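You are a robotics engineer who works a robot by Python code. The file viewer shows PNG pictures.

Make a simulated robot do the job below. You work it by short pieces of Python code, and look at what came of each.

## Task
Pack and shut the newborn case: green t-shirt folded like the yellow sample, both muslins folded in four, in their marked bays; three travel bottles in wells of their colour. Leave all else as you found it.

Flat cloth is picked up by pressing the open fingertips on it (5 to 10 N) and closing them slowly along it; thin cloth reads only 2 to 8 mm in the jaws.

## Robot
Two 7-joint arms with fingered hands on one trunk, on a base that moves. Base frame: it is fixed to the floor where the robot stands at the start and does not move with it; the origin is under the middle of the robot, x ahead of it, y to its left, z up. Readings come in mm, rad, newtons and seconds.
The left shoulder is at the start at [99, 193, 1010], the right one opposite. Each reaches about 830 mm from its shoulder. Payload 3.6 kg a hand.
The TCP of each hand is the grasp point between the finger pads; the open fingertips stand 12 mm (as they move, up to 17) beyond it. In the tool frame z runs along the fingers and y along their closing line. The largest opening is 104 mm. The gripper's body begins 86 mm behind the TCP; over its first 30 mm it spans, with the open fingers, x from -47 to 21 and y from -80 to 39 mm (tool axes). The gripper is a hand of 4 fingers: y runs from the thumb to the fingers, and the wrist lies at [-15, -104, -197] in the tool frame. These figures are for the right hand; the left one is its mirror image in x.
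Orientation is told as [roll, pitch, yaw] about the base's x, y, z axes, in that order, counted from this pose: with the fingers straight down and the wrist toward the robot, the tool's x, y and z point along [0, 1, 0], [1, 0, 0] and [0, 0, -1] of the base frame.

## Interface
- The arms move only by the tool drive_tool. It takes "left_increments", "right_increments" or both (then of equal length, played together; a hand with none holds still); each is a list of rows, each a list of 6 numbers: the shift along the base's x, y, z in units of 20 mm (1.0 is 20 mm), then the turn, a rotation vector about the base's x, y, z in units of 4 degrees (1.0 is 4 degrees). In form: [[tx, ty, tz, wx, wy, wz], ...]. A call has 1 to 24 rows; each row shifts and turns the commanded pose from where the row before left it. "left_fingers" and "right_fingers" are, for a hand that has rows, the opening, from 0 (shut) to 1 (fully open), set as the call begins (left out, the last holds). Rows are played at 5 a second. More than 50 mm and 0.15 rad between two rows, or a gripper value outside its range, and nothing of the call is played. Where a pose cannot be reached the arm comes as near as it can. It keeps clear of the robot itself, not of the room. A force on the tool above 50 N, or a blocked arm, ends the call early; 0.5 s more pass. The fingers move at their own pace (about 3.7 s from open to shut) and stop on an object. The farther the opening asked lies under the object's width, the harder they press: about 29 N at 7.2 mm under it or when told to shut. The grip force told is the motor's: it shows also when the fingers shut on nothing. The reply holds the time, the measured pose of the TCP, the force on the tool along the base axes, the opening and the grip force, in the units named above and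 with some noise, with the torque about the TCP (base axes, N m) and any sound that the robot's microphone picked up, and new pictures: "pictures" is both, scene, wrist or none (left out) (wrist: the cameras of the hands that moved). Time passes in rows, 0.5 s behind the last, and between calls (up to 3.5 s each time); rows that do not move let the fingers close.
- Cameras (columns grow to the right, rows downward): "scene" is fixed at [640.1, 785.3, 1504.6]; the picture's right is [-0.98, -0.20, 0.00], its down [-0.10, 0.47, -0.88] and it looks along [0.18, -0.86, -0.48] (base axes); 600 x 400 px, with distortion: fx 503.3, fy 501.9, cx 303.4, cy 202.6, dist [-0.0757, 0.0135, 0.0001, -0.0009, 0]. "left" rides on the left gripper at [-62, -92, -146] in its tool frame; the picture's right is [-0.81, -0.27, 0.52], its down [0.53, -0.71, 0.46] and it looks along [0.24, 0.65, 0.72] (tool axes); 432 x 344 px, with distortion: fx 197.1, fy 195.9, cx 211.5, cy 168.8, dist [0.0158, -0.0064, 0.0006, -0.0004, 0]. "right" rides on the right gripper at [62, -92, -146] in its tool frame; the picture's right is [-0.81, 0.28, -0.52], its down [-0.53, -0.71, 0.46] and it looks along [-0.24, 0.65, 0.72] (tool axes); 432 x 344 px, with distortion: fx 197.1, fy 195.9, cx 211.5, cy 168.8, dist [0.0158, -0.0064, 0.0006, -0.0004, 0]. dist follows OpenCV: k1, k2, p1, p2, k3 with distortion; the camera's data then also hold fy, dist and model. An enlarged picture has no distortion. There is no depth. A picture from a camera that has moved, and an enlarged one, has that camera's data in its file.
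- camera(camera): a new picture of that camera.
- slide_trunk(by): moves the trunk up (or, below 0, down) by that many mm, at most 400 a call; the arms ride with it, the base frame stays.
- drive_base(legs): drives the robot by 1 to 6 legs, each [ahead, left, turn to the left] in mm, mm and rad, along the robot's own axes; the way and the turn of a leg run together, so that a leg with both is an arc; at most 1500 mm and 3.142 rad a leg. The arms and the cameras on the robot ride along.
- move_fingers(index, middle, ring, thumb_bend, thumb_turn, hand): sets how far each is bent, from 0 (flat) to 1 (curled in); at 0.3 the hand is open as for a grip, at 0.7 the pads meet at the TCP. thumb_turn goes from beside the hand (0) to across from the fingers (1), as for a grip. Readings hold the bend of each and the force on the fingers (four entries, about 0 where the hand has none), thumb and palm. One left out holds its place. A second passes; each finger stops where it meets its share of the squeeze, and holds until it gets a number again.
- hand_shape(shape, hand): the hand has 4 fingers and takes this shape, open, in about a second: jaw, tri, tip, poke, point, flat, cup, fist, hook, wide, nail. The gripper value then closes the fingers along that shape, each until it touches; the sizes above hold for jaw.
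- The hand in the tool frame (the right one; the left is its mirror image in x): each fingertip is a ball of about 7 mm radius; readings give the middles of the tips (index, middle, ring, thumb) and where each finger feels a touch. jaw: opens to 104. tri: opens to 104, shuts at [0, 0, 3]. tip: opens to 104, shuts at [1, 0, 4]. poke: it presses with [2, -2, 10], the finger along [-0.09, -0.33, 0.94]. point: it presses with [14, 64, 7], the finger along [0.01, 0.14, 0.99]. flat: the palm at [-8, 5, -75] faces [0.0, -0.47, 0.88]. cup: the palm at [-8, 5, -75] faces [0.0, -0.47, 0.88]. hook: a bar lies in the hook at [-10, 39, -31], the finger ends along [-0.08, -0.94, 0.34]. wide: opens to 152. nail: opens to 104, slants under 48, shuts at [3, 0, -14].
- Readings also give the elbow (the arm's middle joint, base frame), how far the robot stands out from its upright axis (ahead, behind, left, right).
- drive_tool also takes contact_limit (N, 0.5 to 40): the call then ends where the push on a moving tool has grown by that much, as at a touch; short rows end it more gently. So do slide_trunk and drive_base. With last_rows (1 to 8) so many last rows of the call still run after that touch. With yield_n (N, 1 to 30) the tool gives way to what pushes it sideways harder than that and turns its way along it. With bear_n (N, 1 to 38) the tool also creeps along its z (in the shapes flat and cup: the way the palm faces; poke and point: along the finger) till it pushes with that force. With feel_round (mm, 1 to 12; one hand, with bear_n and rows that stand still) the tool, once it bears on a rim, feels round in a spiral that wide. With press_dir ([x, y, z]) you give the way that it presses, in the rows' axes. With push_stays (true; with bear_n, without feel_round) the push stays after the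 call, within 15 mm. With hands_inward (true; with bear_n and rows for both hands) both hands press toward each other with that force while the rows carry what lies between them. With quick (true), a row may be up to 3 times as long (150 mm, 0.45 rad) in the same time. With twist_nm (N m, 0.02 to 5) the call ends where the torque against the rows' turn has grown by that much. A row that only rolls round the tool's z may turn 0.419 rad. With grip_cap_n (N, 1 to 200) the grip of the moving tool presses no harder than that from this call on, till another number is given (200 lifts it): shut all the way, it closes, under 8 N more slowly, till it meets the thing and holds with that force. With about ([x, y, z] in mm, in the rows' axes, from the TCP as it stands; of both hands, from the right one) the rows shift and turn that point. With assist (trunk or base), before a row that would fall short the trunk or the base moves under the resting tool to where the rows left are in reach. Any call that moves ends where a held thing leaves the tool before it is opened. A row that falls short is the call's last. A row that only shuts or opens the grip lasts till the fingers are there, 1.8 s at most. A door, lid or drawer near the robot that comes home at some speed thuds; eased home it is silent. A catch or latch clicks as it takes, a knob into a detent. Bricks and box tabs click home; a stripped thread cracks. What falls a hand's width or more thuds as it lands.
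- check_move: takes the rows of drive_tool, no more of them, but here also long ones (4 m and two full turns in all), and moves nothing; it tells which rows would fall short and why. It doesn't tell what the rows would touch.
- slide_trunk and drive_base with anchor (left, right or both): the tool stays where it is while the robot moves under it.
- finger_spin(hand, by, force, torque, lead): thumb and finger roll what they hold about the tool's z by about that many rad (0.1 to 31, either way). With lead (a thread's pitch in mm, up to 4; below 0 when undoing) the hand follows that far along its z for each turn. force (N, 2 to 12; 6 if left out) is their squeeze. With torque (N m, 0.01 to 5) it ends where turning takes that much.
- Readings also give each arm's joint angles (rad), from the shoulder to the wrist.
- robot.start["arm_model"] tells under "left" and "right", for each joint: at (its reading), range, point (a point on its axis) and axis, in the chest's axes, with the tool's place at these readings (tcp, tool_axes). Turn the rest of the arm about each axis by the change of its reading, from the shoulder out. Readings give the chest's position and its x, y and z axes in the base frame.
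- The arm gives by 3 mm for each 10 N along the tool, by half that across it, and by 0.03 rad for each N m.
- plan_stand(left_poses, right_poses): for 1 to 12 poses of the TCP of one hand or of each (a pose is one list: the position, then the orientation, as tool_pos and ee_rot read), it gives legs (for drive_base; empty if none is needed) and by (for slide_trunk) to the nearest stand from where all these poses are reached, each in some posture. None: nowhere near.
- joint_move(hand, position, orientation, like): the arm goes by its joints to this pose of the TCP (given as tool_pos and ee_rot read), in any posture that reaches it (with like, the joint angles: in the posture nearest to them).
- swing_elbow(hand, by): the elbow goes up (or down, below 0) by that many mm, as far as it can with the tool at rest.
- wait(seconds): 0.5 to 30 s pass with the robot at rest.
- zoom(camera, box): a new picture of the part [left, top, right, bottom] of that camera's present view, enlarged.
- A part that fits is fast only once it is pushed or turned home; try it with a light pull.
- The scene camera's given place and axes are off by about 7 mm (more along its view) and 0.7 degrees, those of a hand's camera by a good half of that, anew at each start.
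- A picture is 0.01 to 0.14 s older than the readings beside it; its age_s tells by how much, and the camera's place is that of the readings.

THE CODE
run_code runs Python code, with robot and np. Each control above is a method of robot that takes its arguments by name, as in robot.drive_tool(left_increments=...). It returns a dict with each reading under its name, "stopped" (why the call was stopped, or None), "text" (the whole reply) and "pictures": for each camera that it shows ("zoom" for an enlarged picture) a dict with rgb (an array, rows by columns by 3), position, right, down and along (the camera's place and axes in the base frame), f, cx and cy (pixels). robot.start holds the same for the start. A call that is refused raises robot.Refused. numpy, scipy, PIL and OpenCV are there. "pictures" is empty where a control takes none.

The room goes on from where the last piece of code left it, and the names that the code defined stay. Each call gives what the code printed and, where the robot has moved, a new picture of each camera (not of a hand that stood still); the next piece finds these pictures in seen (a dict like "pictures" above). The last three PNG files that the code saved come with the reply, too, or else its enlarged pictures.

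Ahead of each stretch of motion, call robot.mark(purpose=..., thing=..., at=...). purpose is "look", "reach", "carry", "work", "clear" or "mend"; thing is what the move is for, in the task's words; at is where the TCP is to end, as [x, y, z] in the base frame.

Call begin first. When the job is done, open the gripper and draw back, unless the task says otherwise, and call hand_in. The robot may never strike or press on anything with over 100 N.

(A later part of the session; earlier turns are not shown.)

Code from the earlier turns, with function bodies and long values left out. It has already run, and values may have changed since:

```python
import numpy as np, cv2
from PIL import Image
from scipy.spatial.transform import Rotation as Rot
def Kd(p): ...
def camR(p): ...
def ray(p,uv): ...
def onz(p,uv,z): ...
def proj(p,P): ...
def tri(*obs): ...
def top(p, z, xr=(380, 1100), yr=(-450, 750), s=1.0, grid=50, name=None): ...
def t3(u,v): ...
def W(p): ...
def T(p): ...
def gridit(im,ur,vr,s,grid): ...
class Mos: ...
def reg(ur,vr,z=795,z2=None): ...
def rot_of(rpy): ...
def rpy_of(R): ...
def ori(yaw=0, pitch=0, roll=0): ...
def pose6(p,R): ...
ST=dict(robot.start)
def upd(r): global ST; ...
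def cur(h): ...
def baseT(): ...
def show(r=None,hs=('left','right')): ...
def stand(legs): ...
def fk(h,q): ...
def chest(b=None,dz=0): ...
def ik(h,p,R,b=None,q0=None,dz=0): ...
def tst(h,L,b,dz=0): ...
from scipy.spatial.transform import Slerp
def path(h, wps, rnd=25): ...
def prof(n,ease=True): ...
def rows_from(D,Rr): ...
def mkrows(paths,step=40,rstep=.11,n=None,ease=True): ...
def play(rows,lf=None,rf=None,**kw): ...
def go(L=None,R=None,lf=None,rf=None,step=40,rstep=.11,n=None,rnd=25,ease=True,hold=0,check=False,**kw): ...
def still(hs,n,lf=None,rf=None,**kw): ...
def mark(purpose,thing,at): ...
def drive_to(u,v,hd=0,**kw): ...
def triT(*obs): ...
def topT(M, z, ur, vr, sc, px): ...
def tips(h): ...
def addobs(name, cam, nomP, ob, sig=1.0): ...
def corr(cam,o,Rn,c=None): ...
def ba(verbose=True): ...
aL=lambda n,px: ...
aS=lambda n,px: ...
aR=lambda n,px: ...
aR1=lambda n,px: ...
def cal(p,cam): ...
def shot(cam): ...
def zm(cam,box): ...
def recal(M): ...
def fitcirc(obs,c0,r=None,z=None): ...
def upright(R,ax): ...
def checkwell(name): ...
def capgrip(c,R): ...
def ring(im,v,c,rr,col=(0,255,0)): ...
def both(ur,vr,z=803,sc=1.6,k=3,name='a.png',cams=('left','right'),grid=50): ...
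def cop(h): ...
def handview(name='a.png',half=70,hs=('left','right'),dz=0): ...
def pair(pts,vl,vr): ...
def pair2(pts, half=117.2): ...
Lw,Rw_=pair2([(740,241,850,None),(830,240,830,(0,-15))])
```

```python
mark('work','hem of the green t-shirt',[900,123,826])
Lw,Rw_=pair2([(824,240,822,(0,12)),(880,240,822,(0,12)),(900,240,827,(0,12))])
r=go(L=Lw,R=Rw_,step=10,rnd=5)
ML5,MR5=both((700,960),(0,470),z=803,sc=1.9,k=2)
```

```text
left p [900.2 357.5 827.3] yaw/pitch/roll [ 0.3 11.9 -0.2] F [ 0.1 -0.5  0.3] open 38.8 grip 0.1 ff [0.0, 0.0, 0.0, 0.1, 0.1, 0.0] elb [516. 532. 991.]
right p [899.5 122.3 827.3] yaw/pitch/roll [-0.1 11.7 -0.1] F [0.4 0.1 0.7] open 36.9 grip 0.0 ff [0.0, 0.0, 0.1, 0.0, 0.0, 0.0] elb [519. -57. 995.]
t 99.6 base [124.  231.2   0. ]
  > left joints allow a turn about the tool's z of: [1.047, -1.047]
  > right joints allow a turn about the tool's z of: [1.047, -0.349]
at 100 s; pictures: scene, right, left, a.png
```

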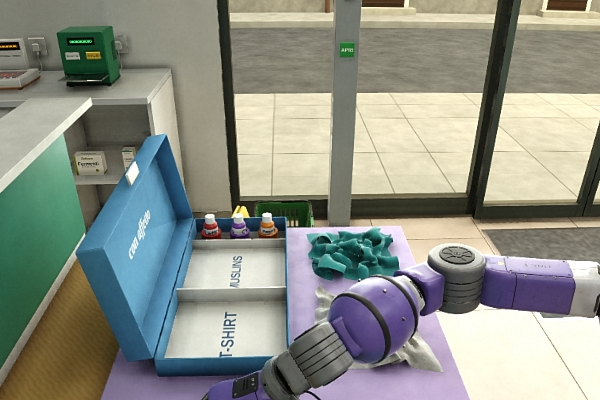

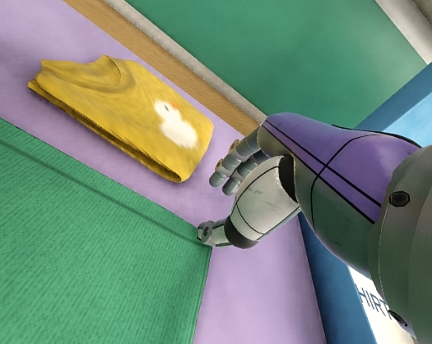

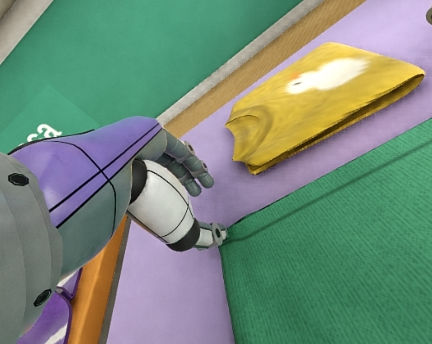

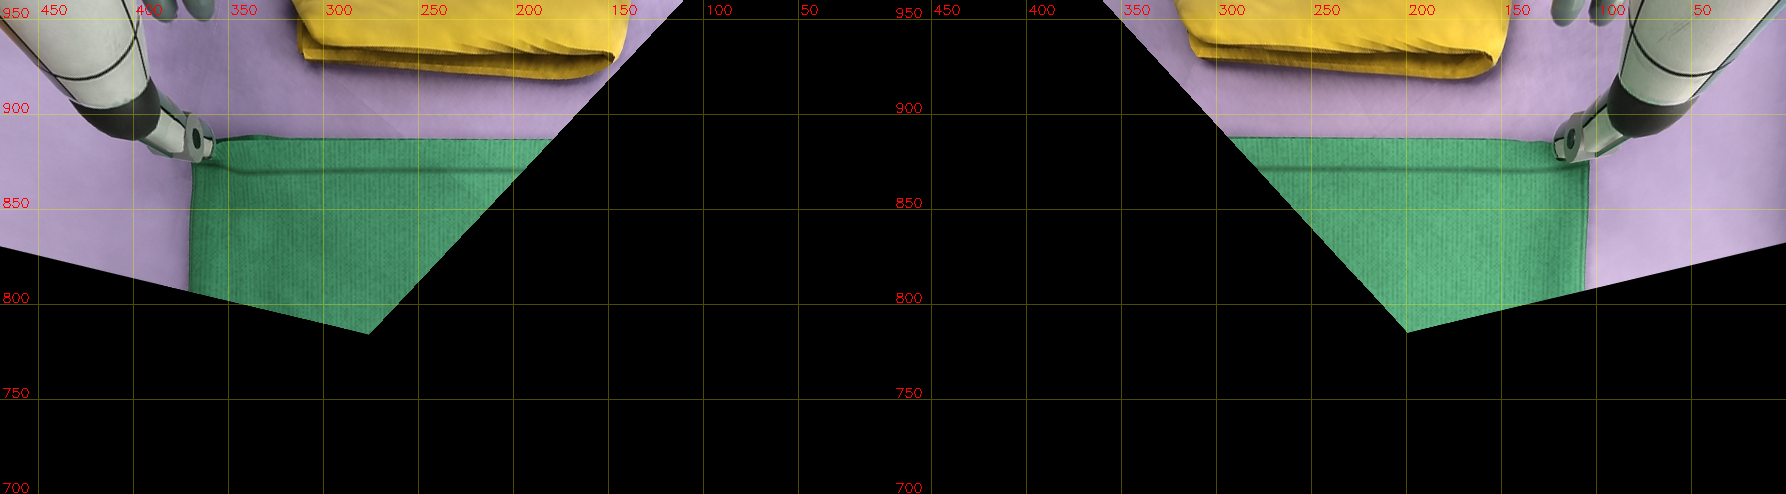

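```python
def tst2(h,L,b,dz=0,q=None):
    # follow the path in small steps so that the posture stays continuous
    p0,R0_=cur(h); bb=baseT(); p0=p0+[b[0]-bb[0],b[1]-bb[1],0]
    for p,o in L:
        R=ori(*o); sl=Slerp([0,1],Rot.from_matrix([R0_,R])); worst=0
        for t in (.25,.5,.75,1):
            q,e,el,m=ik(h,p0+(np.array(p)-p0)*t,sl(t).as_matrix(),b,q,dz); worst=max(worst,e)
        print(h[0],p,o,'err',e,'worst',worst,'q',q.round(2),'elb',el,'marg',m.min().round(2),m.argmin()); p0=np.array(p,float);R0_=R
for b_ in [(215,231,0)]:
    print('left far, right near',b_)
    tst2('left',[([868,120,815],(-75,)),([868,200,825],(-85,)),([868,355,815],(-85,)),([868,275,825],(-85,))],b_)
    tst2('right',[([650,50,815],(70,)),([650,160,910],(85,)),([650,270,825],(95,)),([650,425,815],(100,)),([650,205,825],(80,))],b_)
    print('right far, left near',b_)
    tst2('right',[([868,120,815],(85,)),([868,200,825],(85,)),([868,355,815],(75,)),([868,275,825],(80,))],b_)
    tst2('left',[([650,50,815],(-100,)),([650,160,910],(-90,)),([650,270,825],(-80,)),([650,425,815],(-70,)),([650,205,825],(-95,))],b_)
```

```text
left far, right near (215, 231, 0)
l [868, 120, 815] (-75,) err 0.0 worst 0 q [ 2.1  -0.   -1.25  0.77  1.62 -1.16 -0.63] elb [624. 396. 983.] marg 0.4 1
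l [868, 200, 825] (-85,) err 0.0 worst 0 q [ 2.09  0.16 -1.19  0.83  1.72 -1.32 -0.89] elb [625. 447. 982.] marg 0.56 1
l [868, 355, 815] (-85,) err 0.0 worst 0 q [ 2.03  0.48 -1.13  0.94  1.79 -1.44 -1.08] elb [600. 545. 971.] marg 0.57 5
l [868, 275, 825] (-85,) err 0.0 worst 0 q [ 2.06  0.33 -1.16  0.93  1.75 -1.38 -0.95] elb [615. 502. 976.] marg 0.63 5
r [650, 50, 815] (70,) err 68.1 worst 68.1 q [ 2.95  1.09 -2.46  2.39 -1.72  0.59 -2.98] elb [ 447. -229. 1102.] marg 0.02 0
r [650, 160, 910] (85,) err 67.1 worst 73.7 q [ 1.72  0.44 -0.47  2.23 -1.57  1.93 -2.98] elb [577. -82. 896.] marg 0.02 6
r [650, 270, 825] (95,) err 61.6 worst 70.3 q [ 2.81  0.42 -2.23  2.2  -1.57  0.32 -2.98] elb [ 568.  -65. 1161.] marg 0.02 6
r [650, 425, 815] (100,) err 60.2 worst 60.2 q [ 2.5   0.09 -1.88  1.83 -1.57  0.58 -2.98] elb [ 616.   40. 1092.] marg 0.02 6
r [650, 205, 825] (80,) err 31.6 worst 45.3 q [ 2.67  0.74 -2.05  2.25 -1.57  0.6  -2.98] elb [ 543. -151. 1107.] marg 0.02 6
right far, left near (215, 231, 0)
r [868, 120, 815] (85,) err 152.5 worst 152.5 q [ 2.78  0.51 -2.55  1.83 -1.76  0.09 -2.98] elb [ 563.  -99. 1142.] marg 0.02 2
r [868, 200, 825] (85,) err 139.4 worst 148.5 q [ 2.81  0.33 -2.55  1.78 -1.6   0.03 -2.98] elb [ 577.  -45. 1159.] marg 0.02 6
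r [868, 355, 815] (75,) err 89.4 worst 127.1 q [ 2.42  0.18 -1.91  1.41 -1.57  0.6  -2.98] elb [ 621.   12. 1065.] marg 0.02 6
r [868, 275, 825] (80,) err 114.9 worst 114.9 q [ 2.58  0.33 -2.12  1.63 -1.57  0.43 -2.98] elb [ 602.  -38. 1105.] marg 0.02 6
l [650, 50, 815] (-100,) err 0.0 worst 0 q [ 2.09  0.11 -1.42  1.6   1.63 -1.09 -0.31] elb [624. 431. 976.] marg 0.51 1
l [650, 160, 910] (-90,) err 0.0 worst 0 q [ 2.23  0.45 -1.27  1.9   1.75 -1.21 -0.11] elb [ 606.  536. 1024.] marg 0.62 3
l [650, 270, 825] (-80,) err 0.0 worst 0 q [ 2.05  0.85 -1.33  2.15  1.61 -1.08 -0.12] elb [538. 641. 980.] marg 0.36 3
l [650, 425, 815] (-70,) err 0.0 worst 0 q [ 1.96  1.33 -1.28  2.17  1.81 -1.04 -0.45] elb [413. 721. 995.] marg 0.34 3
l [650, 205, 825] (-95,) err 0.0 worst 0 q [ 2.07  0.61 -1.36  1.98  1.71 -1.12 -0.34] elb [584. 579. 978.] marg 0.54 3
at 100 s; pictures: none, as the robot has not moved
```

```python
def flipq(q): q=np.array(q,float); return np.r_[q[:4],q[4]+np.pi,-q[5],q[6]+np.pi]
def jpath(h,qa,qb,b=None):
    c,C=chest(b)
    for t in np.linspace(0,1,9):
        a,Ra,pts=fk(h,qa+(qb-qa)*t); P=T(C@a+c); camp=T(C@(a+Ra@np.array([62,-92,-146.]))+c)
        print(round(t,2),'tcp',P.round(0),'z',T(C@Ra[:,2]).round(2),'cam',camp.round(0),'wrist',T(C@pts[5]+c).round(0),'elb',T(C@pts[3]+c).round(0))
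b=baseT()
qa,e,_,_=ik('right',[880,100,900],ori(10,15),b); print(qa.round(2),e)
qb,e,el,m=ik('right',[600,40,930],ori(75),b,q0=[2.3,.9,-1.3,2.0,1.6,-1.2,0]); print(qb.round(2),e,el,m.round(2))
jpath('right',qa,qb)
q=qb
for p,o in [([650,50,815],(70,)),([650,160,910],(85,)),([650,270,825],(95,)),([650,425,815],(100,)),([650,205,825],(80,))]:
    q,e,el,m=ik('right',p,ori(*o),(215,231,0),q); print(p,o,e,q.round(2),el,m.min().round(2),m.argmin())
```

```text
[ 2.23  0.58 -1.42  1.3  -2.12  0.96 -2.47] 0.0
[ 2.22  1.14 -1.19  1.9   2.01 -1.36 -0.51] 0.0 [ 376. -233. 1023.] [0.75 1.42 1.38 0.61 0.85 0.64 2.5 ]
0.0 tcp [880. 100. 900.] z [ 0.25  0.04 -0.97] cam [ 745.  139. 1017.] wrist [ 733.   59. 1064.] elb [ 499. -106. 1020.]
0.12 tcp [839. 192. 960.] z [ 0.09  0.71 -0.7 ] cam [ 727.  131. 1092.] wrist [ 720.   40. 1072.] elb [ 488. -126. 1021.]
0.25 tcp [ 815.  216. 1072.] z [ 0.02  1.   -0.05] cam [ 730.   75. 1153.] wrist [ 705.   21. 1081.] elb [ 476. -144. 1021.]
0.38 tcp [ 824.  164. 1167.] z [0.19 0.79 0.59] cam [ 7.440e+02 -1.000e+00  1.165e+03] wrist [ 689.    4. 1090.] elb [ 462. -162. 1021.]
0.5 tcp [ 855.   75. 1191.] z [0.54 0.27 0.8 ] cam [ 748.  -59. 1126.] wrist [ 672.  -13. 1098.] elb [ 447. -178. 1021.]
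0.62 tcp [ 872.    3. 1134.] z [ 0.87 -0.2   0.46] cam [ 721.  -77. 1066.] wrist [ 652.  -28. 1106.] elb [ 431. -194. 1022.]
0.75 tcp [ 839.  -18. 1034.] z [ 0.91 -0.35 -0.2 ] cam [ 661.  -61. 1028.] wrist [ 632.  -42. 1114.] elb [ 413. -208. 1022.]
0.88 tcp [743.   7. 952.] z [ 0.58 -0.21 -0.79] cam [ 585.  -38. 1033.] wrist [ 610.  -54. 1121.] elb [ 395. -221. 1022.]
1.0 tcp [600.  40. 930.] z [ 0. -0. -1.] cam [ 516.  -33. 1076.] wrist [ 587.  -65. 1127.] elb [ 376. -233. 1023.]
[650, 50, 815] (70,) 0.0 [ 2.    1.31 -1.33  2.18  1.79 -1.03 -0.41] [ 420. -254.  996.] 0.33 3
[650, 160, 910] (85,) 0.0 [ 2.24  0.91 -1.27  2.08  1.93 -1.22 -0.31] [ 525. -190. 1025.] 0.44 3
[650, 270, 825] (95,) 0.0 [ 2.11  0.58 -1.41  1.96  1.72 -1.08 -0.32] [ 589. -107.  987.] 0.55 3
[650, 425, 815] (100,) 0.0 [ 2.13  0.08 -1.46  1.57  1.67 -1.05 -0.32] [625.  42. 987.] 0.49 1
[650, 205, 825] (80,) 0.0 [ 2.12  0.82 -1.42  2.14  1.61 -1.03 -0.1 ] [ 545. -170.  993.] 0.37 3
at 100 s; pictures: none, as the robot has not moved
```

```python
mark('reach','right side of the green t-shirt',[650,50,815])
pL,RL=cur('left'); pR,RR=cur('right')
Lw=[(pL+[0,0,35],RL),([760,360,930],ori(-75))]; Rw_=[(pR+[0,0,35],RR),([830,40,1010],ori(8,25))]
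go(L=Lw,R=Rw_,check=True)
r=go(L=Lw,R=Rw_,lf=23,rf=23)
ML5,=both((480,920),(0,480),z=803,sc=2.2,k=3,cams=('left',))
```

```text
15 rows: every row is in reach
left fingertips at the last pose, as now bent (base frame): [[654.0, 511.0, 926.0], [669.0, 519.0, 926.0], [683.0, 527.0, 930.0], [634.0, 560.0, 927.0]]
right fingertips at the last pose, as now bent (base frame): [[815.0, 260.0, 1017.0], [822.0, 244.0, 1017.0], [827.0, 229.0, 1021.0], [773.0, 236.0, 996.0]]
left p [759.7 360.  929.8] yaw/pitch/roll [-74.9   0.3   0.3] F [ 0.1 -0.1  0.3] open 21.7 grip 0.0 ff [0.0, 0.0, 0.1, 0.0, 0.0, 0.0] elb [ 497.  576. 1029.]
right p [ 830.7   40.6 1009.8] yaw/pitch/roll [ 8.  25.  -0.1] F [ 1.2 -0.   1.9] open 22.4 grip 0.0 ff [0.1, 0.1, 0.0, 0.0, 0.1, 0.0] elb [ 448. -175. 1049.]
t 103.1 base [124.  231.2   0. ]
  > left joints allow a turn about the tool's z of: [0.524, -3.142]
  > right joints allow a turn about the tool's z of: [2.094, -0.349]
at 103 s; pictures: scene, right, left, a.png
```

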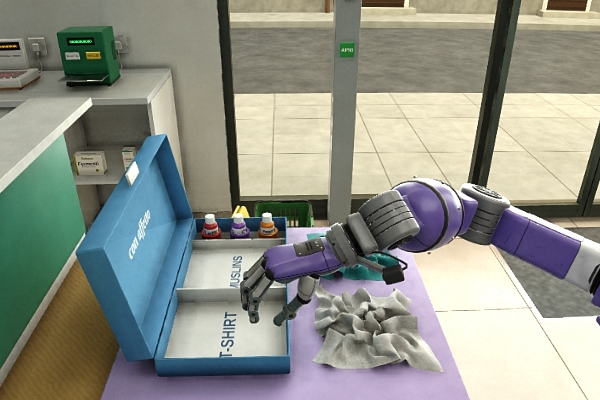

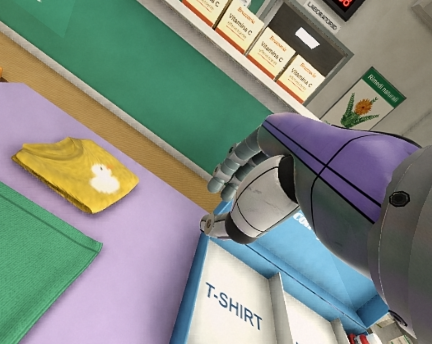

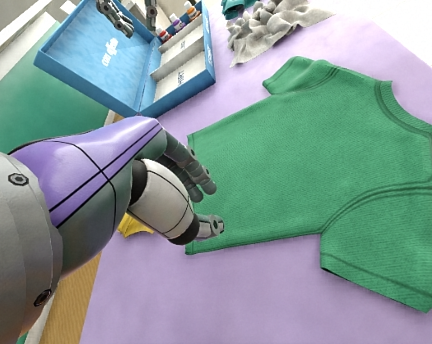

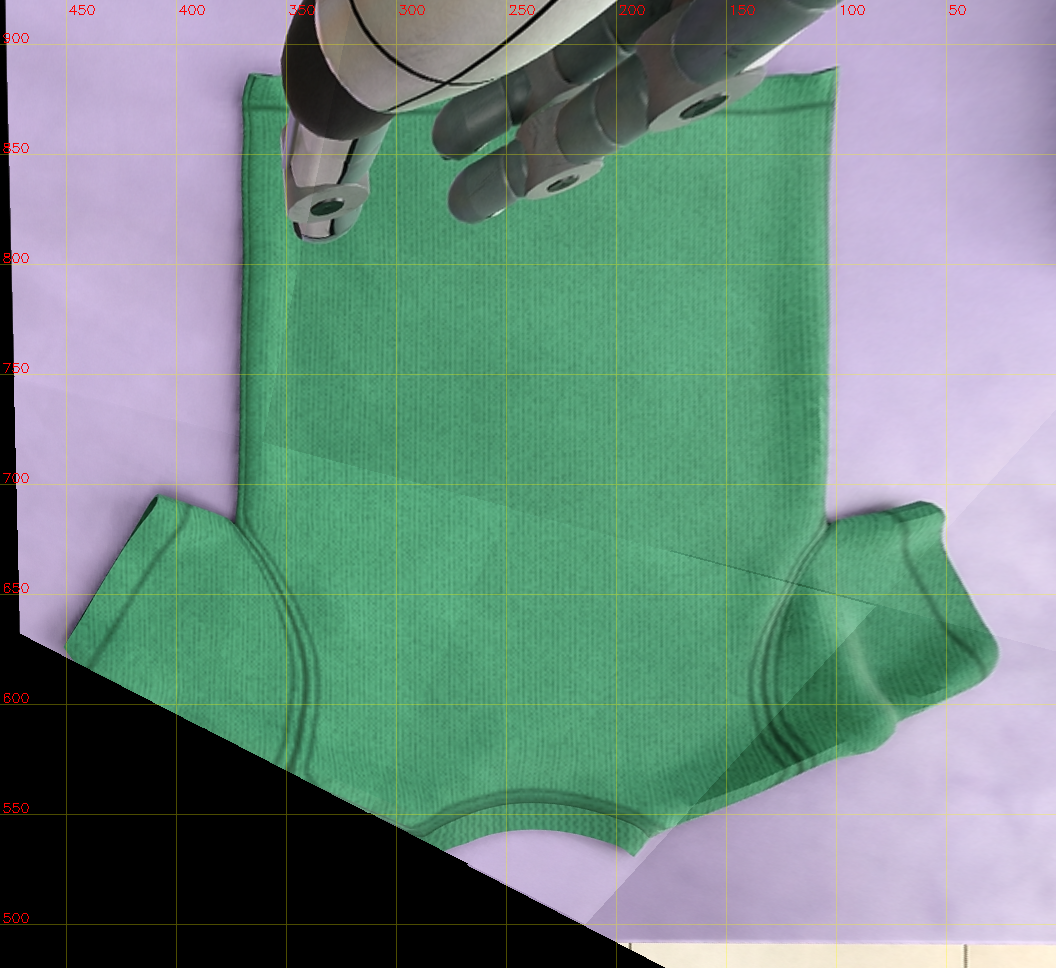

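```python
tp_=[565,20,960]; qb,e,el,m=ik('right',tp_,ori(68),baseT(),q0=[2.3,.9,-1.3,2.0,1.6,-1.2,0]); print(qb.round(2),e)
jpath('right',np.array(ST['right_joint angles']),qb)
P6=pose6(tp_,ori(68))
try:
    r=upd(robot.joint_move(hand='right',position=P6[:3],orientation=P6[3:],like=[float(a) for a in qb])); show(r); print(ST['right_joint angles'])
except robot.Refused as ex: print('refused',ex)
```

```text
[ 2.31  1.27 -1.17  2.02  2.05 -1.39 -0.35] 0.0
0.0 tcp [ 831.   41. 1010.] z [ 0.42  0.06 -0.91] cam [ 678.   82. 1103.] wrist [ 656.    2. 1145.] elb [ 447. -175. 1049.]
0.12 tcp [ 776.  141. 1052.] z [ 0.18  0.71 -0.68] cam [ 649.   79. 1168.] wrist [ 644.  -12. 1147.] elb [ 436. -186. 1047.]
0.25 tcp [ 732.  175. 1152.] z [-0.02  1.   -0.04] cam [ 645.   30. 1223.] wrist [ 631.  -25. 1149.] elb [ 424. -198. 1045.]
0.38 tcp [ 730.  132. 1246.] z [0.06 0.78 0.62] cam [ 663.  -39. 1232.] wrist [ 617.  -37. 1151.] elb [ 411. -208. 1043.]
0.5 tcp [ 765.   48. 1273.] z [0.42 0.26 0.87] cam [ 678.  -89. 1188.] wrist [ 603.  -48. 1153.] elb [ 397. -218. 1041.]
0.62 tcp [ 800.  -22. 1213.] z [ 0.81 -0.21  0.55] cam [ 663. -100. 1120.] wrist [ 588.  -58. 1154.] elb [ 383. -227. 1039.]
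0.75 tcp [ 787.  -42. 1101.] z [ 0.92 -0.36 -0.14] cam [ 610.  -78. 1071.] wrist [ 572.  -67. 1156.] elb [ 369. -236. 1037.]
0.88 tcp [704. -15. 999.] z [ 0.61 -0.21 -0.77] cam [ 537.  -51. 1068.] wrist [ 556.  -75. 1157.] elb [ 354. -243. 1035.]
1.0 tcp [565.  20. 960.] z [ 0.  0. -1.] cam [ 473.  -42. 1106.] wrist [ 540.  -82. 1157.] elb [ 339. -250. 1034.]
left p [759.9 360.  929.7] yaw/pitch/roll [-74.7   0.3   0.2] F [-0.  -0.1  0.1] open 21.7 grip 0.0 ff [0.0, 0.0, 0.0, 0.1, 0.0, 0.0] elb [ 497.  576. 1030.]
right p [565.1  19.8 959.9] yaw/pitch/roll [68.2 -0.1  0.1] F [ 0.2 -0.1  0. ] open 22.4 grip 0.2 ff [0.0, 0.0, 0.0, 0.1, 0.1, 0.1] elb [ 343. -248. 1026.]
t 108.5 base [124.  231.2   0. ]
[2.218, 1.255, -1.066, 2.012, 2.03, -1.415, -0.344]
at 108 s; pictures: scene, right
```

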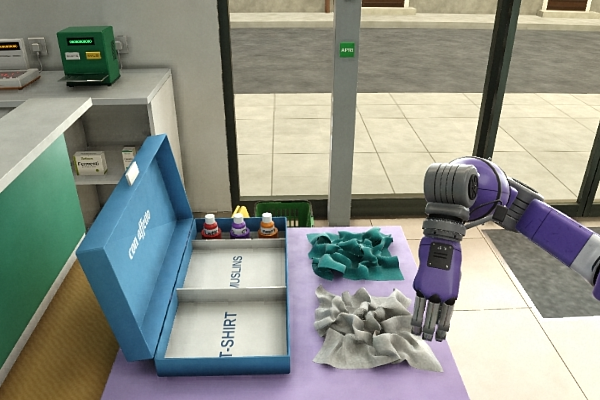

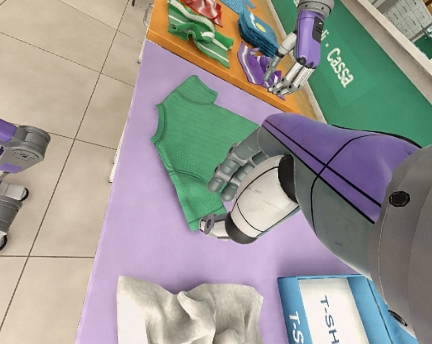

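```python
MR6=Mos('right',box=[0,20,150,300],k=3)
a=MR6.top(0,(100,700),(-200,900),1.2,50); 
Image.fromarray(a).save('a.png')
v=MR6.view([350,400,100],450,1200,'b.png')
print(T(MR6.base['position']))
```

```text
[ 471.33717859  -42.83750154 1103.60367392]
at 108 s; pictures: a.png, b.png
```

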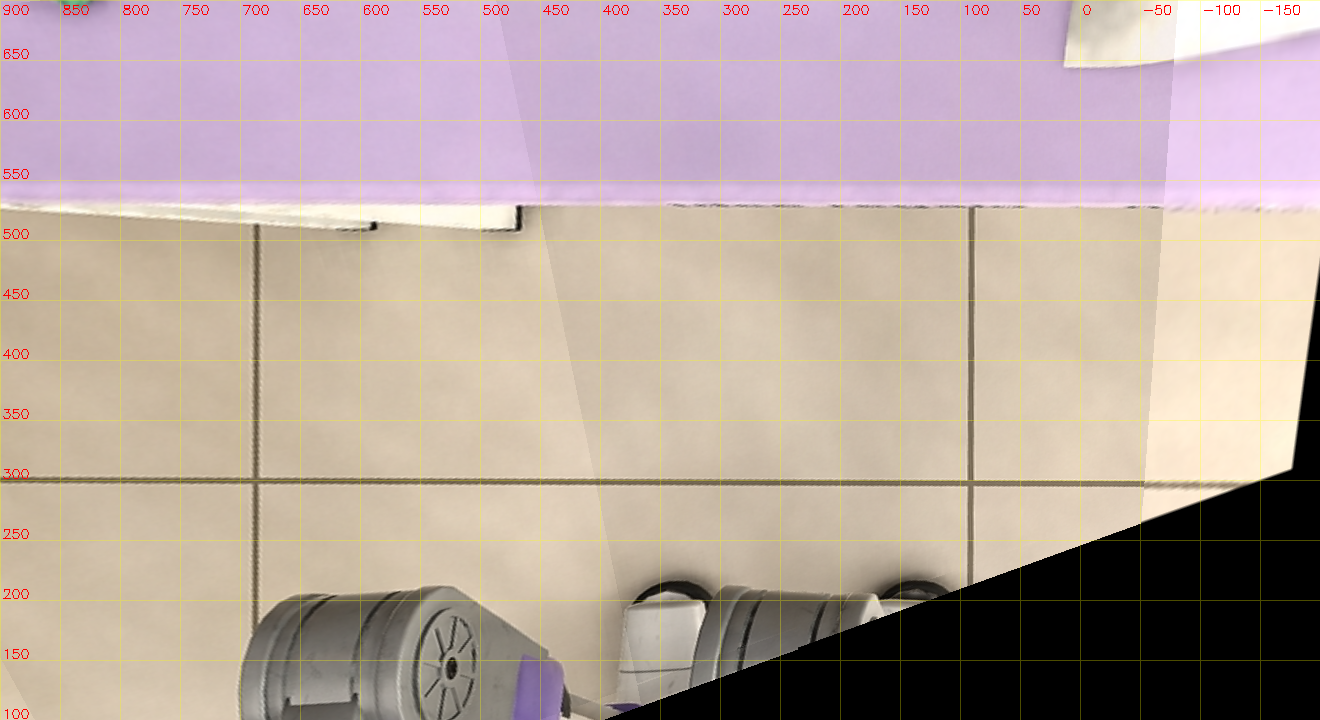

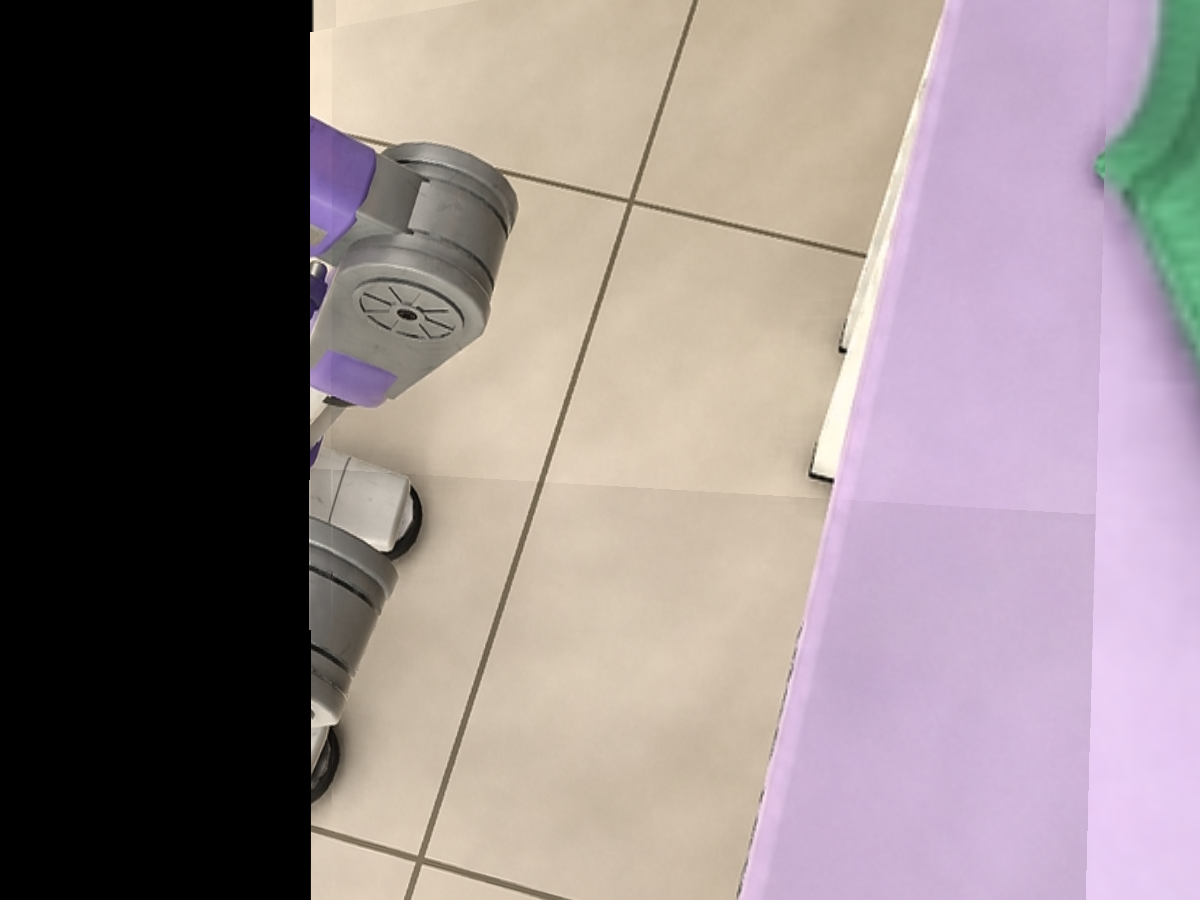

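```python
r=drive_to(215,231,0)
gL=np.array([868,121,817.]); gR=np.array([640,52,817.])
Lw=[(gL+[0,30,75],None),(gL+[0,0,38],ori(-85,.2))]; Rw_=[(gR+[0,0,38],ori(103,.2))]
go(L=Lw,R=Rw_,check=True)
r=go(L=Lw,R=Rw_,step=35)
a=Mos('left',pts=reg((800,920),(60,200)),k=3).top(803,(800,930),(50,200),5,25)
b=Mos('right',pts=reg((560,720),(0,150)),k=3).top(803,(570,700),(0,150),5,25)
Image.fromarray(np.hstack([a,b])).save('a.png'); print(tips('left').round(1),tips('right').round(1))
```

```text
left p [851.5 361.2 929.3] yaw/pitch/roll [-74.6   0.3   0.2] F [0.  0.2 0. ] open 21.7 grip 0.2 ff [0.1, 0.0, 0.0, 0.0, 0.1, 0.0] elb [ 588.  577. 1029.]
right p [657.7  20.6 959.8] yaw/pitch/roll [68.2 -0.   0.1] F [-0.2  0.   0.1] open 22.4 grip 0.0 ff [0.0, 0.0, 0.0, 0.1, 0.0, 0.0] elb [ 435. -248. 1026.]
t 110.0 base [213.2 232.2   0. ]
9 rows: every row is in reach
left fingertips at the last pose, as now bent (base frame): [[811.0, 312.0, 852.0], [827.0, 317.0, 852.0], [843.0, 322.0, 856.0], [805.0, 349.0, 852.0]]
right fingertips at the last pose, as now bent (base frame): [[593.0, 221.0, 851.0], [609.0, 229.0, 851.0], [622.0, 238.0, 855.0], [616.0, 190.0, 852.0]]
left p [867.9 121.  855.2] yaw/pitch/roll [-84.9  -0.    0.2] F [0.1 0.2 0.3] open 21.7 grip 0.0 ff [0.0, 0.0, 0.0, 0.0, 0.1, 0.0] elb [ 622.  367. 1024.]
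right p [639.7  51.8 854.7] yaw/pitch/roll [ 1.031e+02  3.000e-01 -1.000e-01] F [-0.2 -0.1 -0.1] open 22.4 grip 0.1 ff [0.0, 0.0, 0.0, 0.1, 0.1, 0.0] elb [ 465. -233.  986.]
t 112.4 base [213.6 232.2   0. ]
  > left joints allow a turn about the tool's z of: [0.0, -2.094]
  > right joints allow a turn about the tool's z of: [1.396, -2.443]
[[863.5 102.3 851. ]
 [880.3 103.1 851. ]
 [896.4 103.9 855.2]
 [865.6 139.7 852.2]] [[629.6  67.8 850.9]
 [647.3  72.4 850.8]
 [661.6  75.8 854.9]
 [643.7  31.6 852.2]]
at 112 s; pictures: scene, right, left, a.png
```

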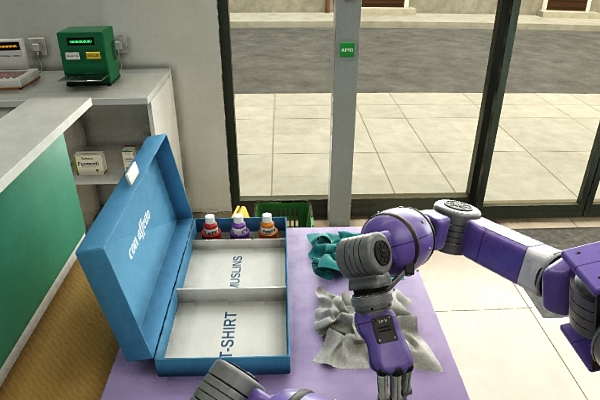

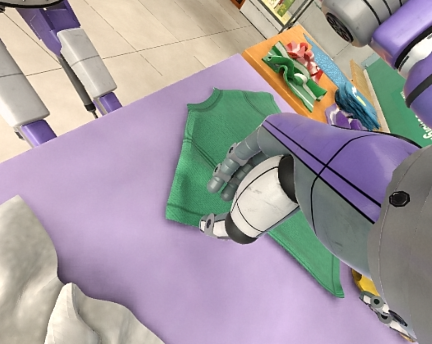

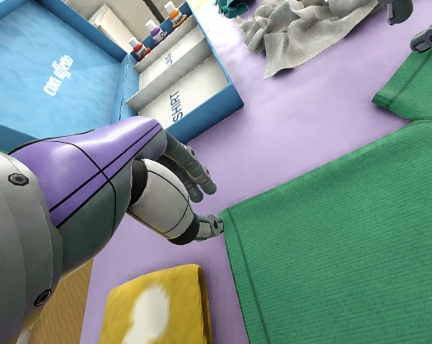

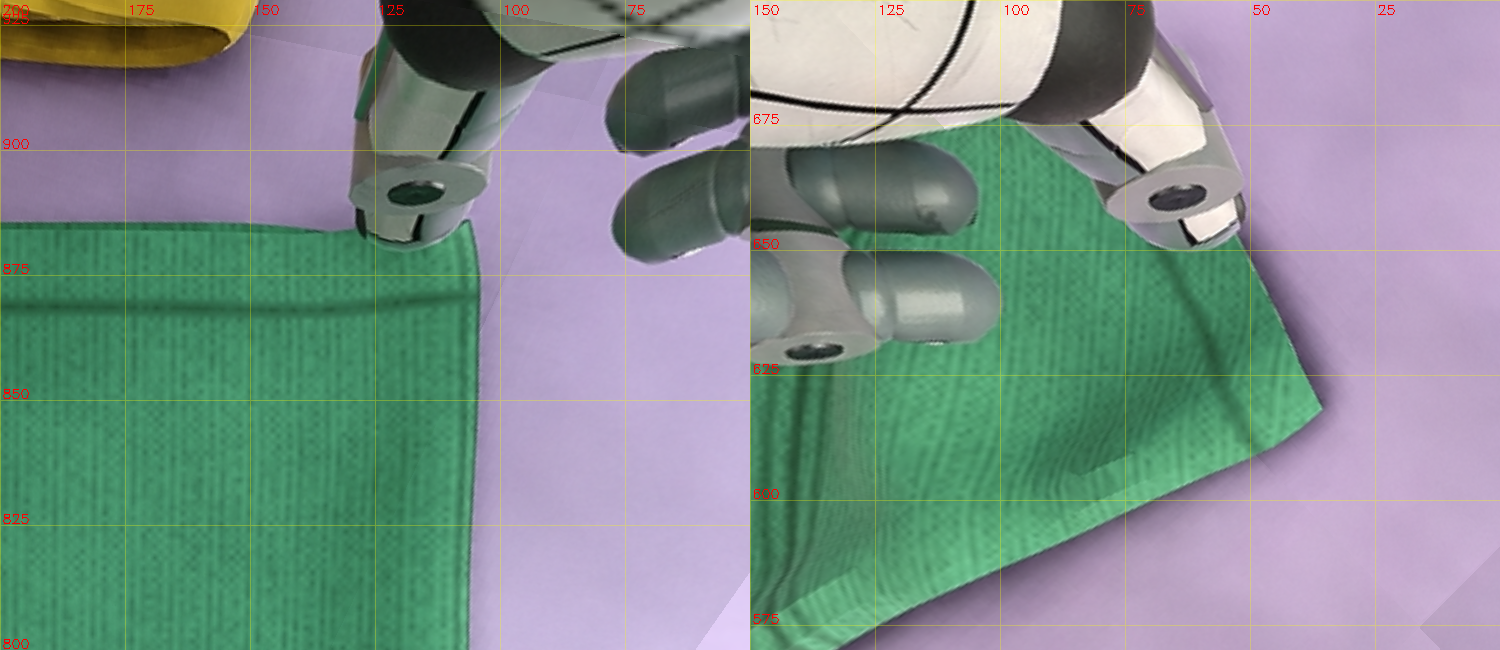

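```python
def pinch(hs,f=7,n1=4,n2=6):
    r=still(hs,n1,bear_n=f); print('cop',[cop(h) for h in hs])
    kw={('lf' if h=='left' else 'rf'):0 for h in hs}
    r=still(hs,n2,bear_n=f,**kw); print('cop',[cop(h) for h in hs]); return r
gL=np.array([866,124,816.5]); gR=np.array([638,63,816.5])
r=go(L=[(gL+[0,0,15],None),(gL,ori(-85,.1))],R=[(gR+[0,0,18],ori(108,.1)),(gR,ori(108,.1))],step=14)
r=pinch(['left','right'])
handview(half=60,dz=-5)
```

```text
left p [865.8 124.  815.8] yaw/pitch/roll [-84.9   0.4   0. ] F [-0.3 -0.2  0.3] open 21.7 grip 0.0 ff [0.0, 0.1, 0.1, 0.0, 0.0, 0.0] elb [624. 381. 999.]
right p [638.2  63.1 816.7] yaw/pitch/roll [107.9  -0.2  -0. ] F [-0.2 -0.   0.1] open 22.4 grip 0.1 ff [0.0, 0.1, 0.1, 0.0, 0.0, 0.1] elb [ 475. -226.  974.]
t 113.4 base [213.6 232.2   0. ]
  > left joints allow a turn about the tool's z of: [0.0, -2.094]
  > right joints allow a turn about the tool's z of: [1.396, -2.443]
left p [865.5 124.3 812.3] yaw/pitch/roll [-84.9   0.3   0.2] F [0.2 0.3 6.6] open 23.6 grip 0.0 ff [0.0, 0.0, 0.1, 0.0, 0.1, 0.1] elb [624. 381. 997.]
right p [637.6  63.8 813.4] yaw/pitch/roll [ 1.078e+02  1.000e-01 -2.000e-01] F [-0.1  0.7  7.7] open 23.2 grip 0.0 ff [0.0, 0.0, 0.0, 0.0, 0.0, 0.1] elb [ 474. -227.  972.]
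t 114.7 base [213.6 232.2   0. ]
  > left joints allow a turn about the tool's z of: [0.0, -2.094]
  > right joints allow a turn about the tool's z of: [1.396, -2.443]
cop [array([ -0.4, -26.9]), array([-3.6,  7.4])]
left p [865.7 123.9 812.1] yaw/pitch/roll [-84.9   0.4   0.2] F [-0.7  1.5  6.9] open 0.0 grip 28.8 ff [0.0, 0.0, 0.0, 0.0, 0.0, 0.0] elb [624. 380. 997.]
right p [638.5  63.6 814. ] yaw/pitch/roll [ 1.078e+02 -1.000e-01 -2.000e-01] F [0.9 0.2 7. ] open 0.0 grip 29.2 ff [0.1, 0.0, 0.0, 0.1, 0.1, 0.0] elb [ 474. -226.  972.]
t 117.3 base [213.6 232.2   0. ]
  > left joints allow a turn about the tool's z of: [0.0, -2.094]
  > right joints allow a turn about the tool's z of: [1.396, -2.443]
cop [array([  2.5, -10.8]), array([ -7.2, -10.3])]
at 117 s; pictures: scene, right, left, a.png
```

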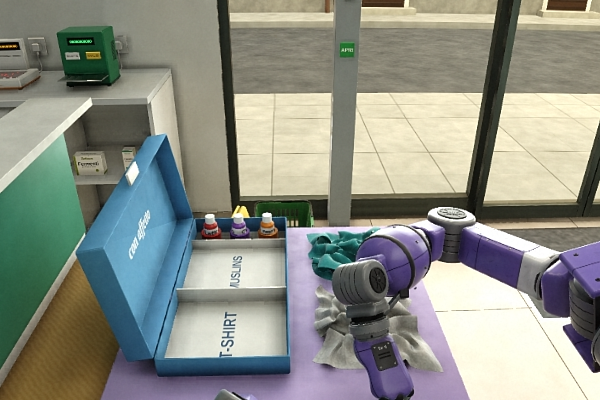

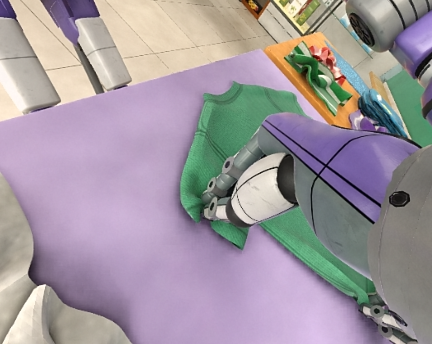

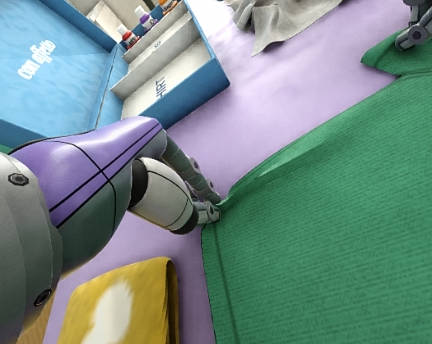

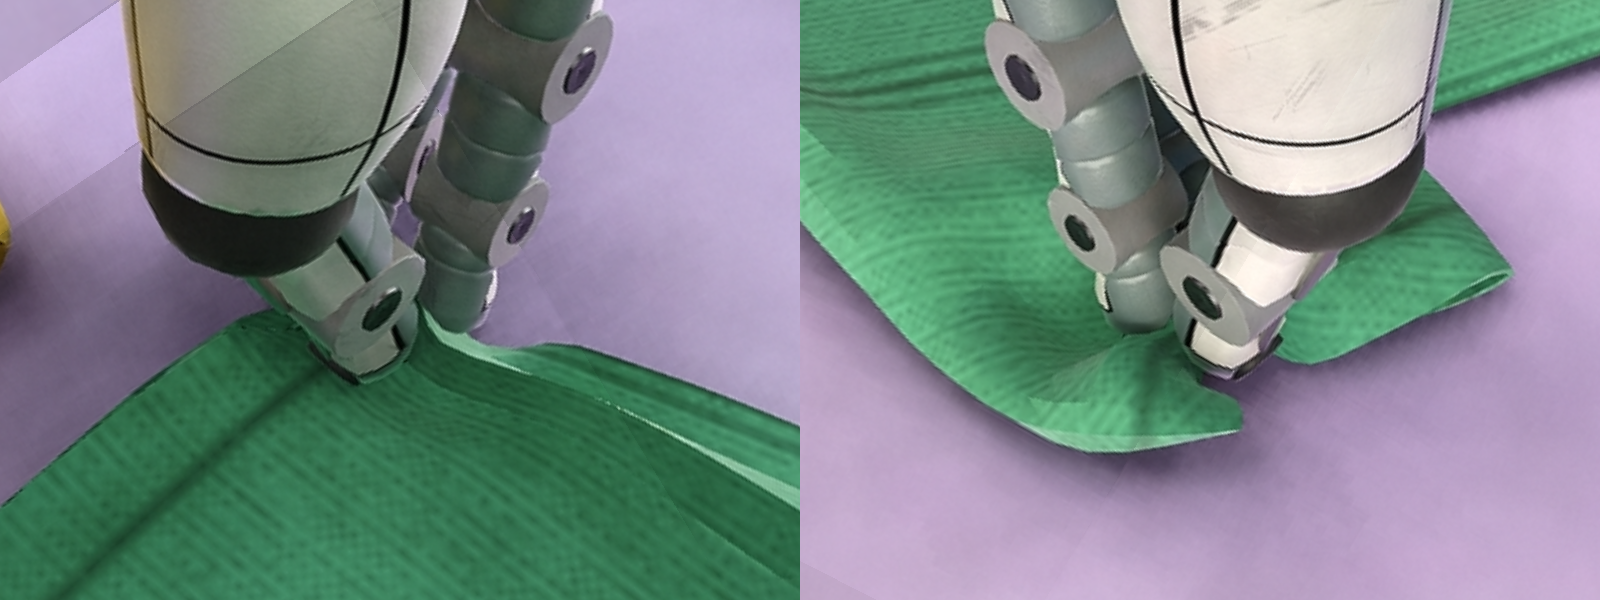

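```python
mark('work','right side of the green t-shirt',[640,262,824])
r=go(L=[([866,132,830],None),([866,160,850],ori(-87))],R=[([638,85,858],None),([638,125,892],None),([638,160,905],ori(92))],step=16,rnd=20)
handview(half=130,dz=-30)
```

```text
left p [866.1 159.5 846.7] yaw/pitch/roll [-87.5  -0.1  -0.2] F [-0.5 -0.2  0. ] open 0.0 grip 28.8 ff [0.0, 0.1, 0.1, 0.0, 0.1, 0.0] elb [ 627.  406. 1016.]
right p [637.7 159.6 901.6] yaw/pitch/roll [92.1  0.1  0.2] F [ 0.  -0.2 -0.2] open 0.0 grip 29.4 ff [0.0, 0.1, 0.0, 0.0, 0.1, 0.1] elb [ 530. -188. 1006.]
t 120.0 base [213.6 232.2   0. ]
  > left joints allow a turn about the tool's z of: [0.0, -2.443]
  > right joints allow a turn about the tool's z of: [3.142, -2.793]
at 120 s; pictures: scene, right, left, a.png
```

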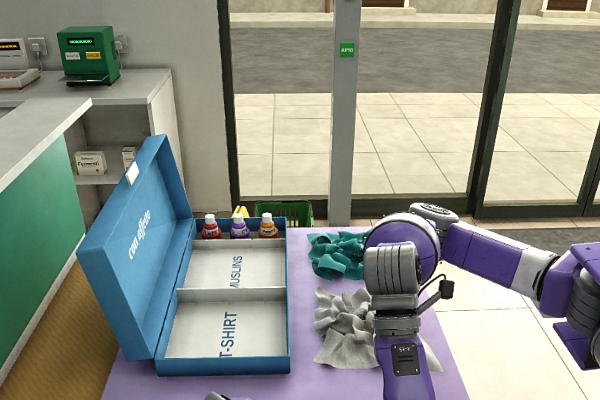

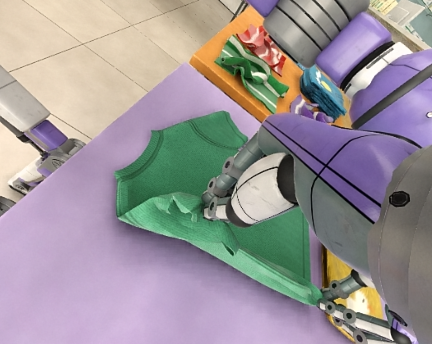

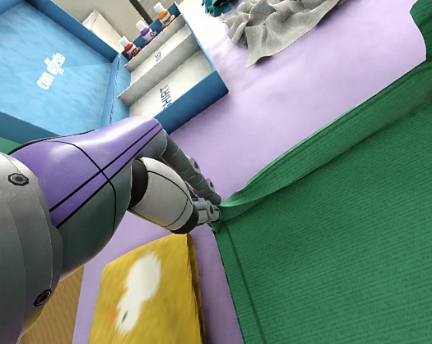

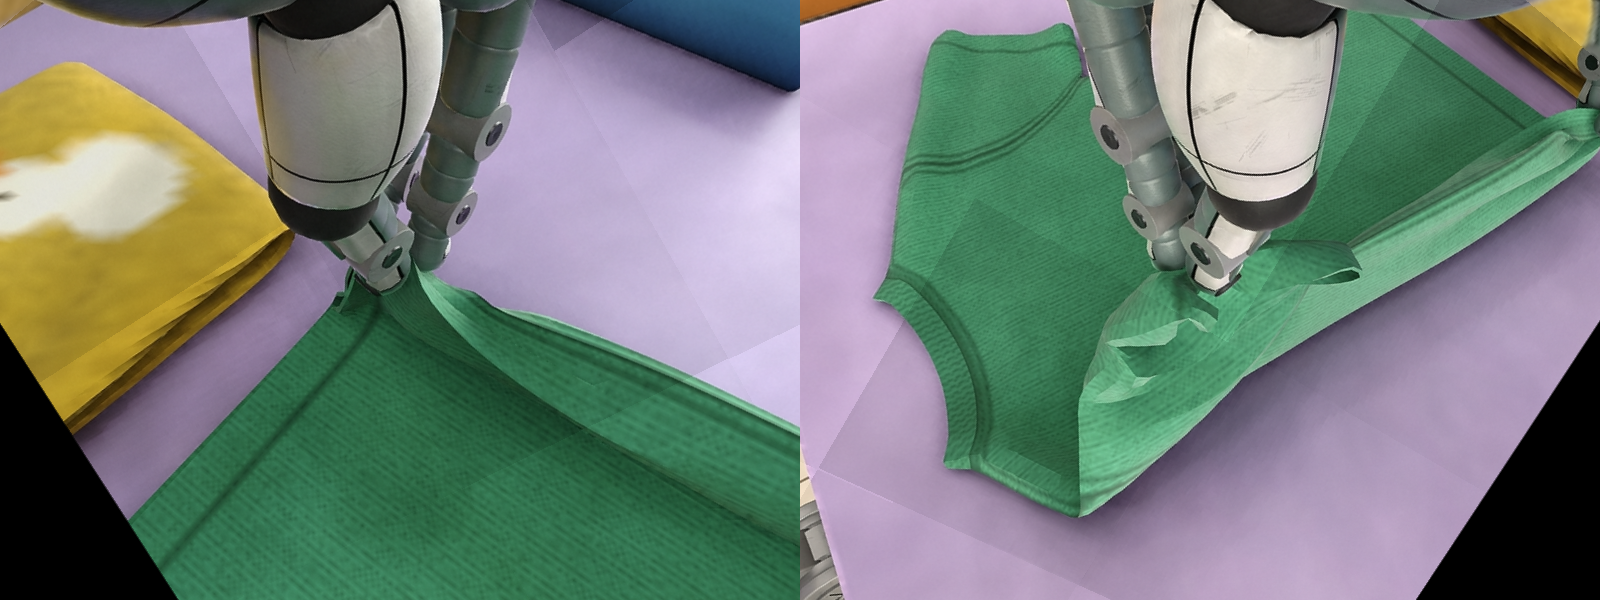

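```python
r=go(L=[([866,180,840],None),([866,190,825],ori(-88))],R=[([639,205,890],None),([640,245,855],None),([640,262,828],ori(78))],step=16,rnd=20)
ML5,MR5=both((500,920),(80,400),z=806,sc=2.3,k=3,grid=25)
```

```text
left p [866.3 190.4 825.1] yaw/pitch/roll [-87.9  -0.1  -0.3] F [-0.3 -0.1  0.3] open 0.0 grip 29.2 ff [0.1, 0.0, 0.0, 0.1, 0.0, 0.0] elb [ 627.  437. 1001.]
right p [639.7 262.4 828.4] yaw/pitch/roll [78.  -0.   0.2] F [ 0.1 -0.3  0.3] open 0.0 grip 29.3 ff [0.0, 0.0, 0.0, 0.0, 0.0, 0.0] elb [ 579. -124.  981.]
t 122.7 base [213.6 232.2   0. ]
  > left joints allow a turn about the tool's z of: [0.175, -2.618]
  > right joints allow a turn about the tool's z of: [1.92, -1.571]
at 123 s; pictures: scene, right, left, a.png
```

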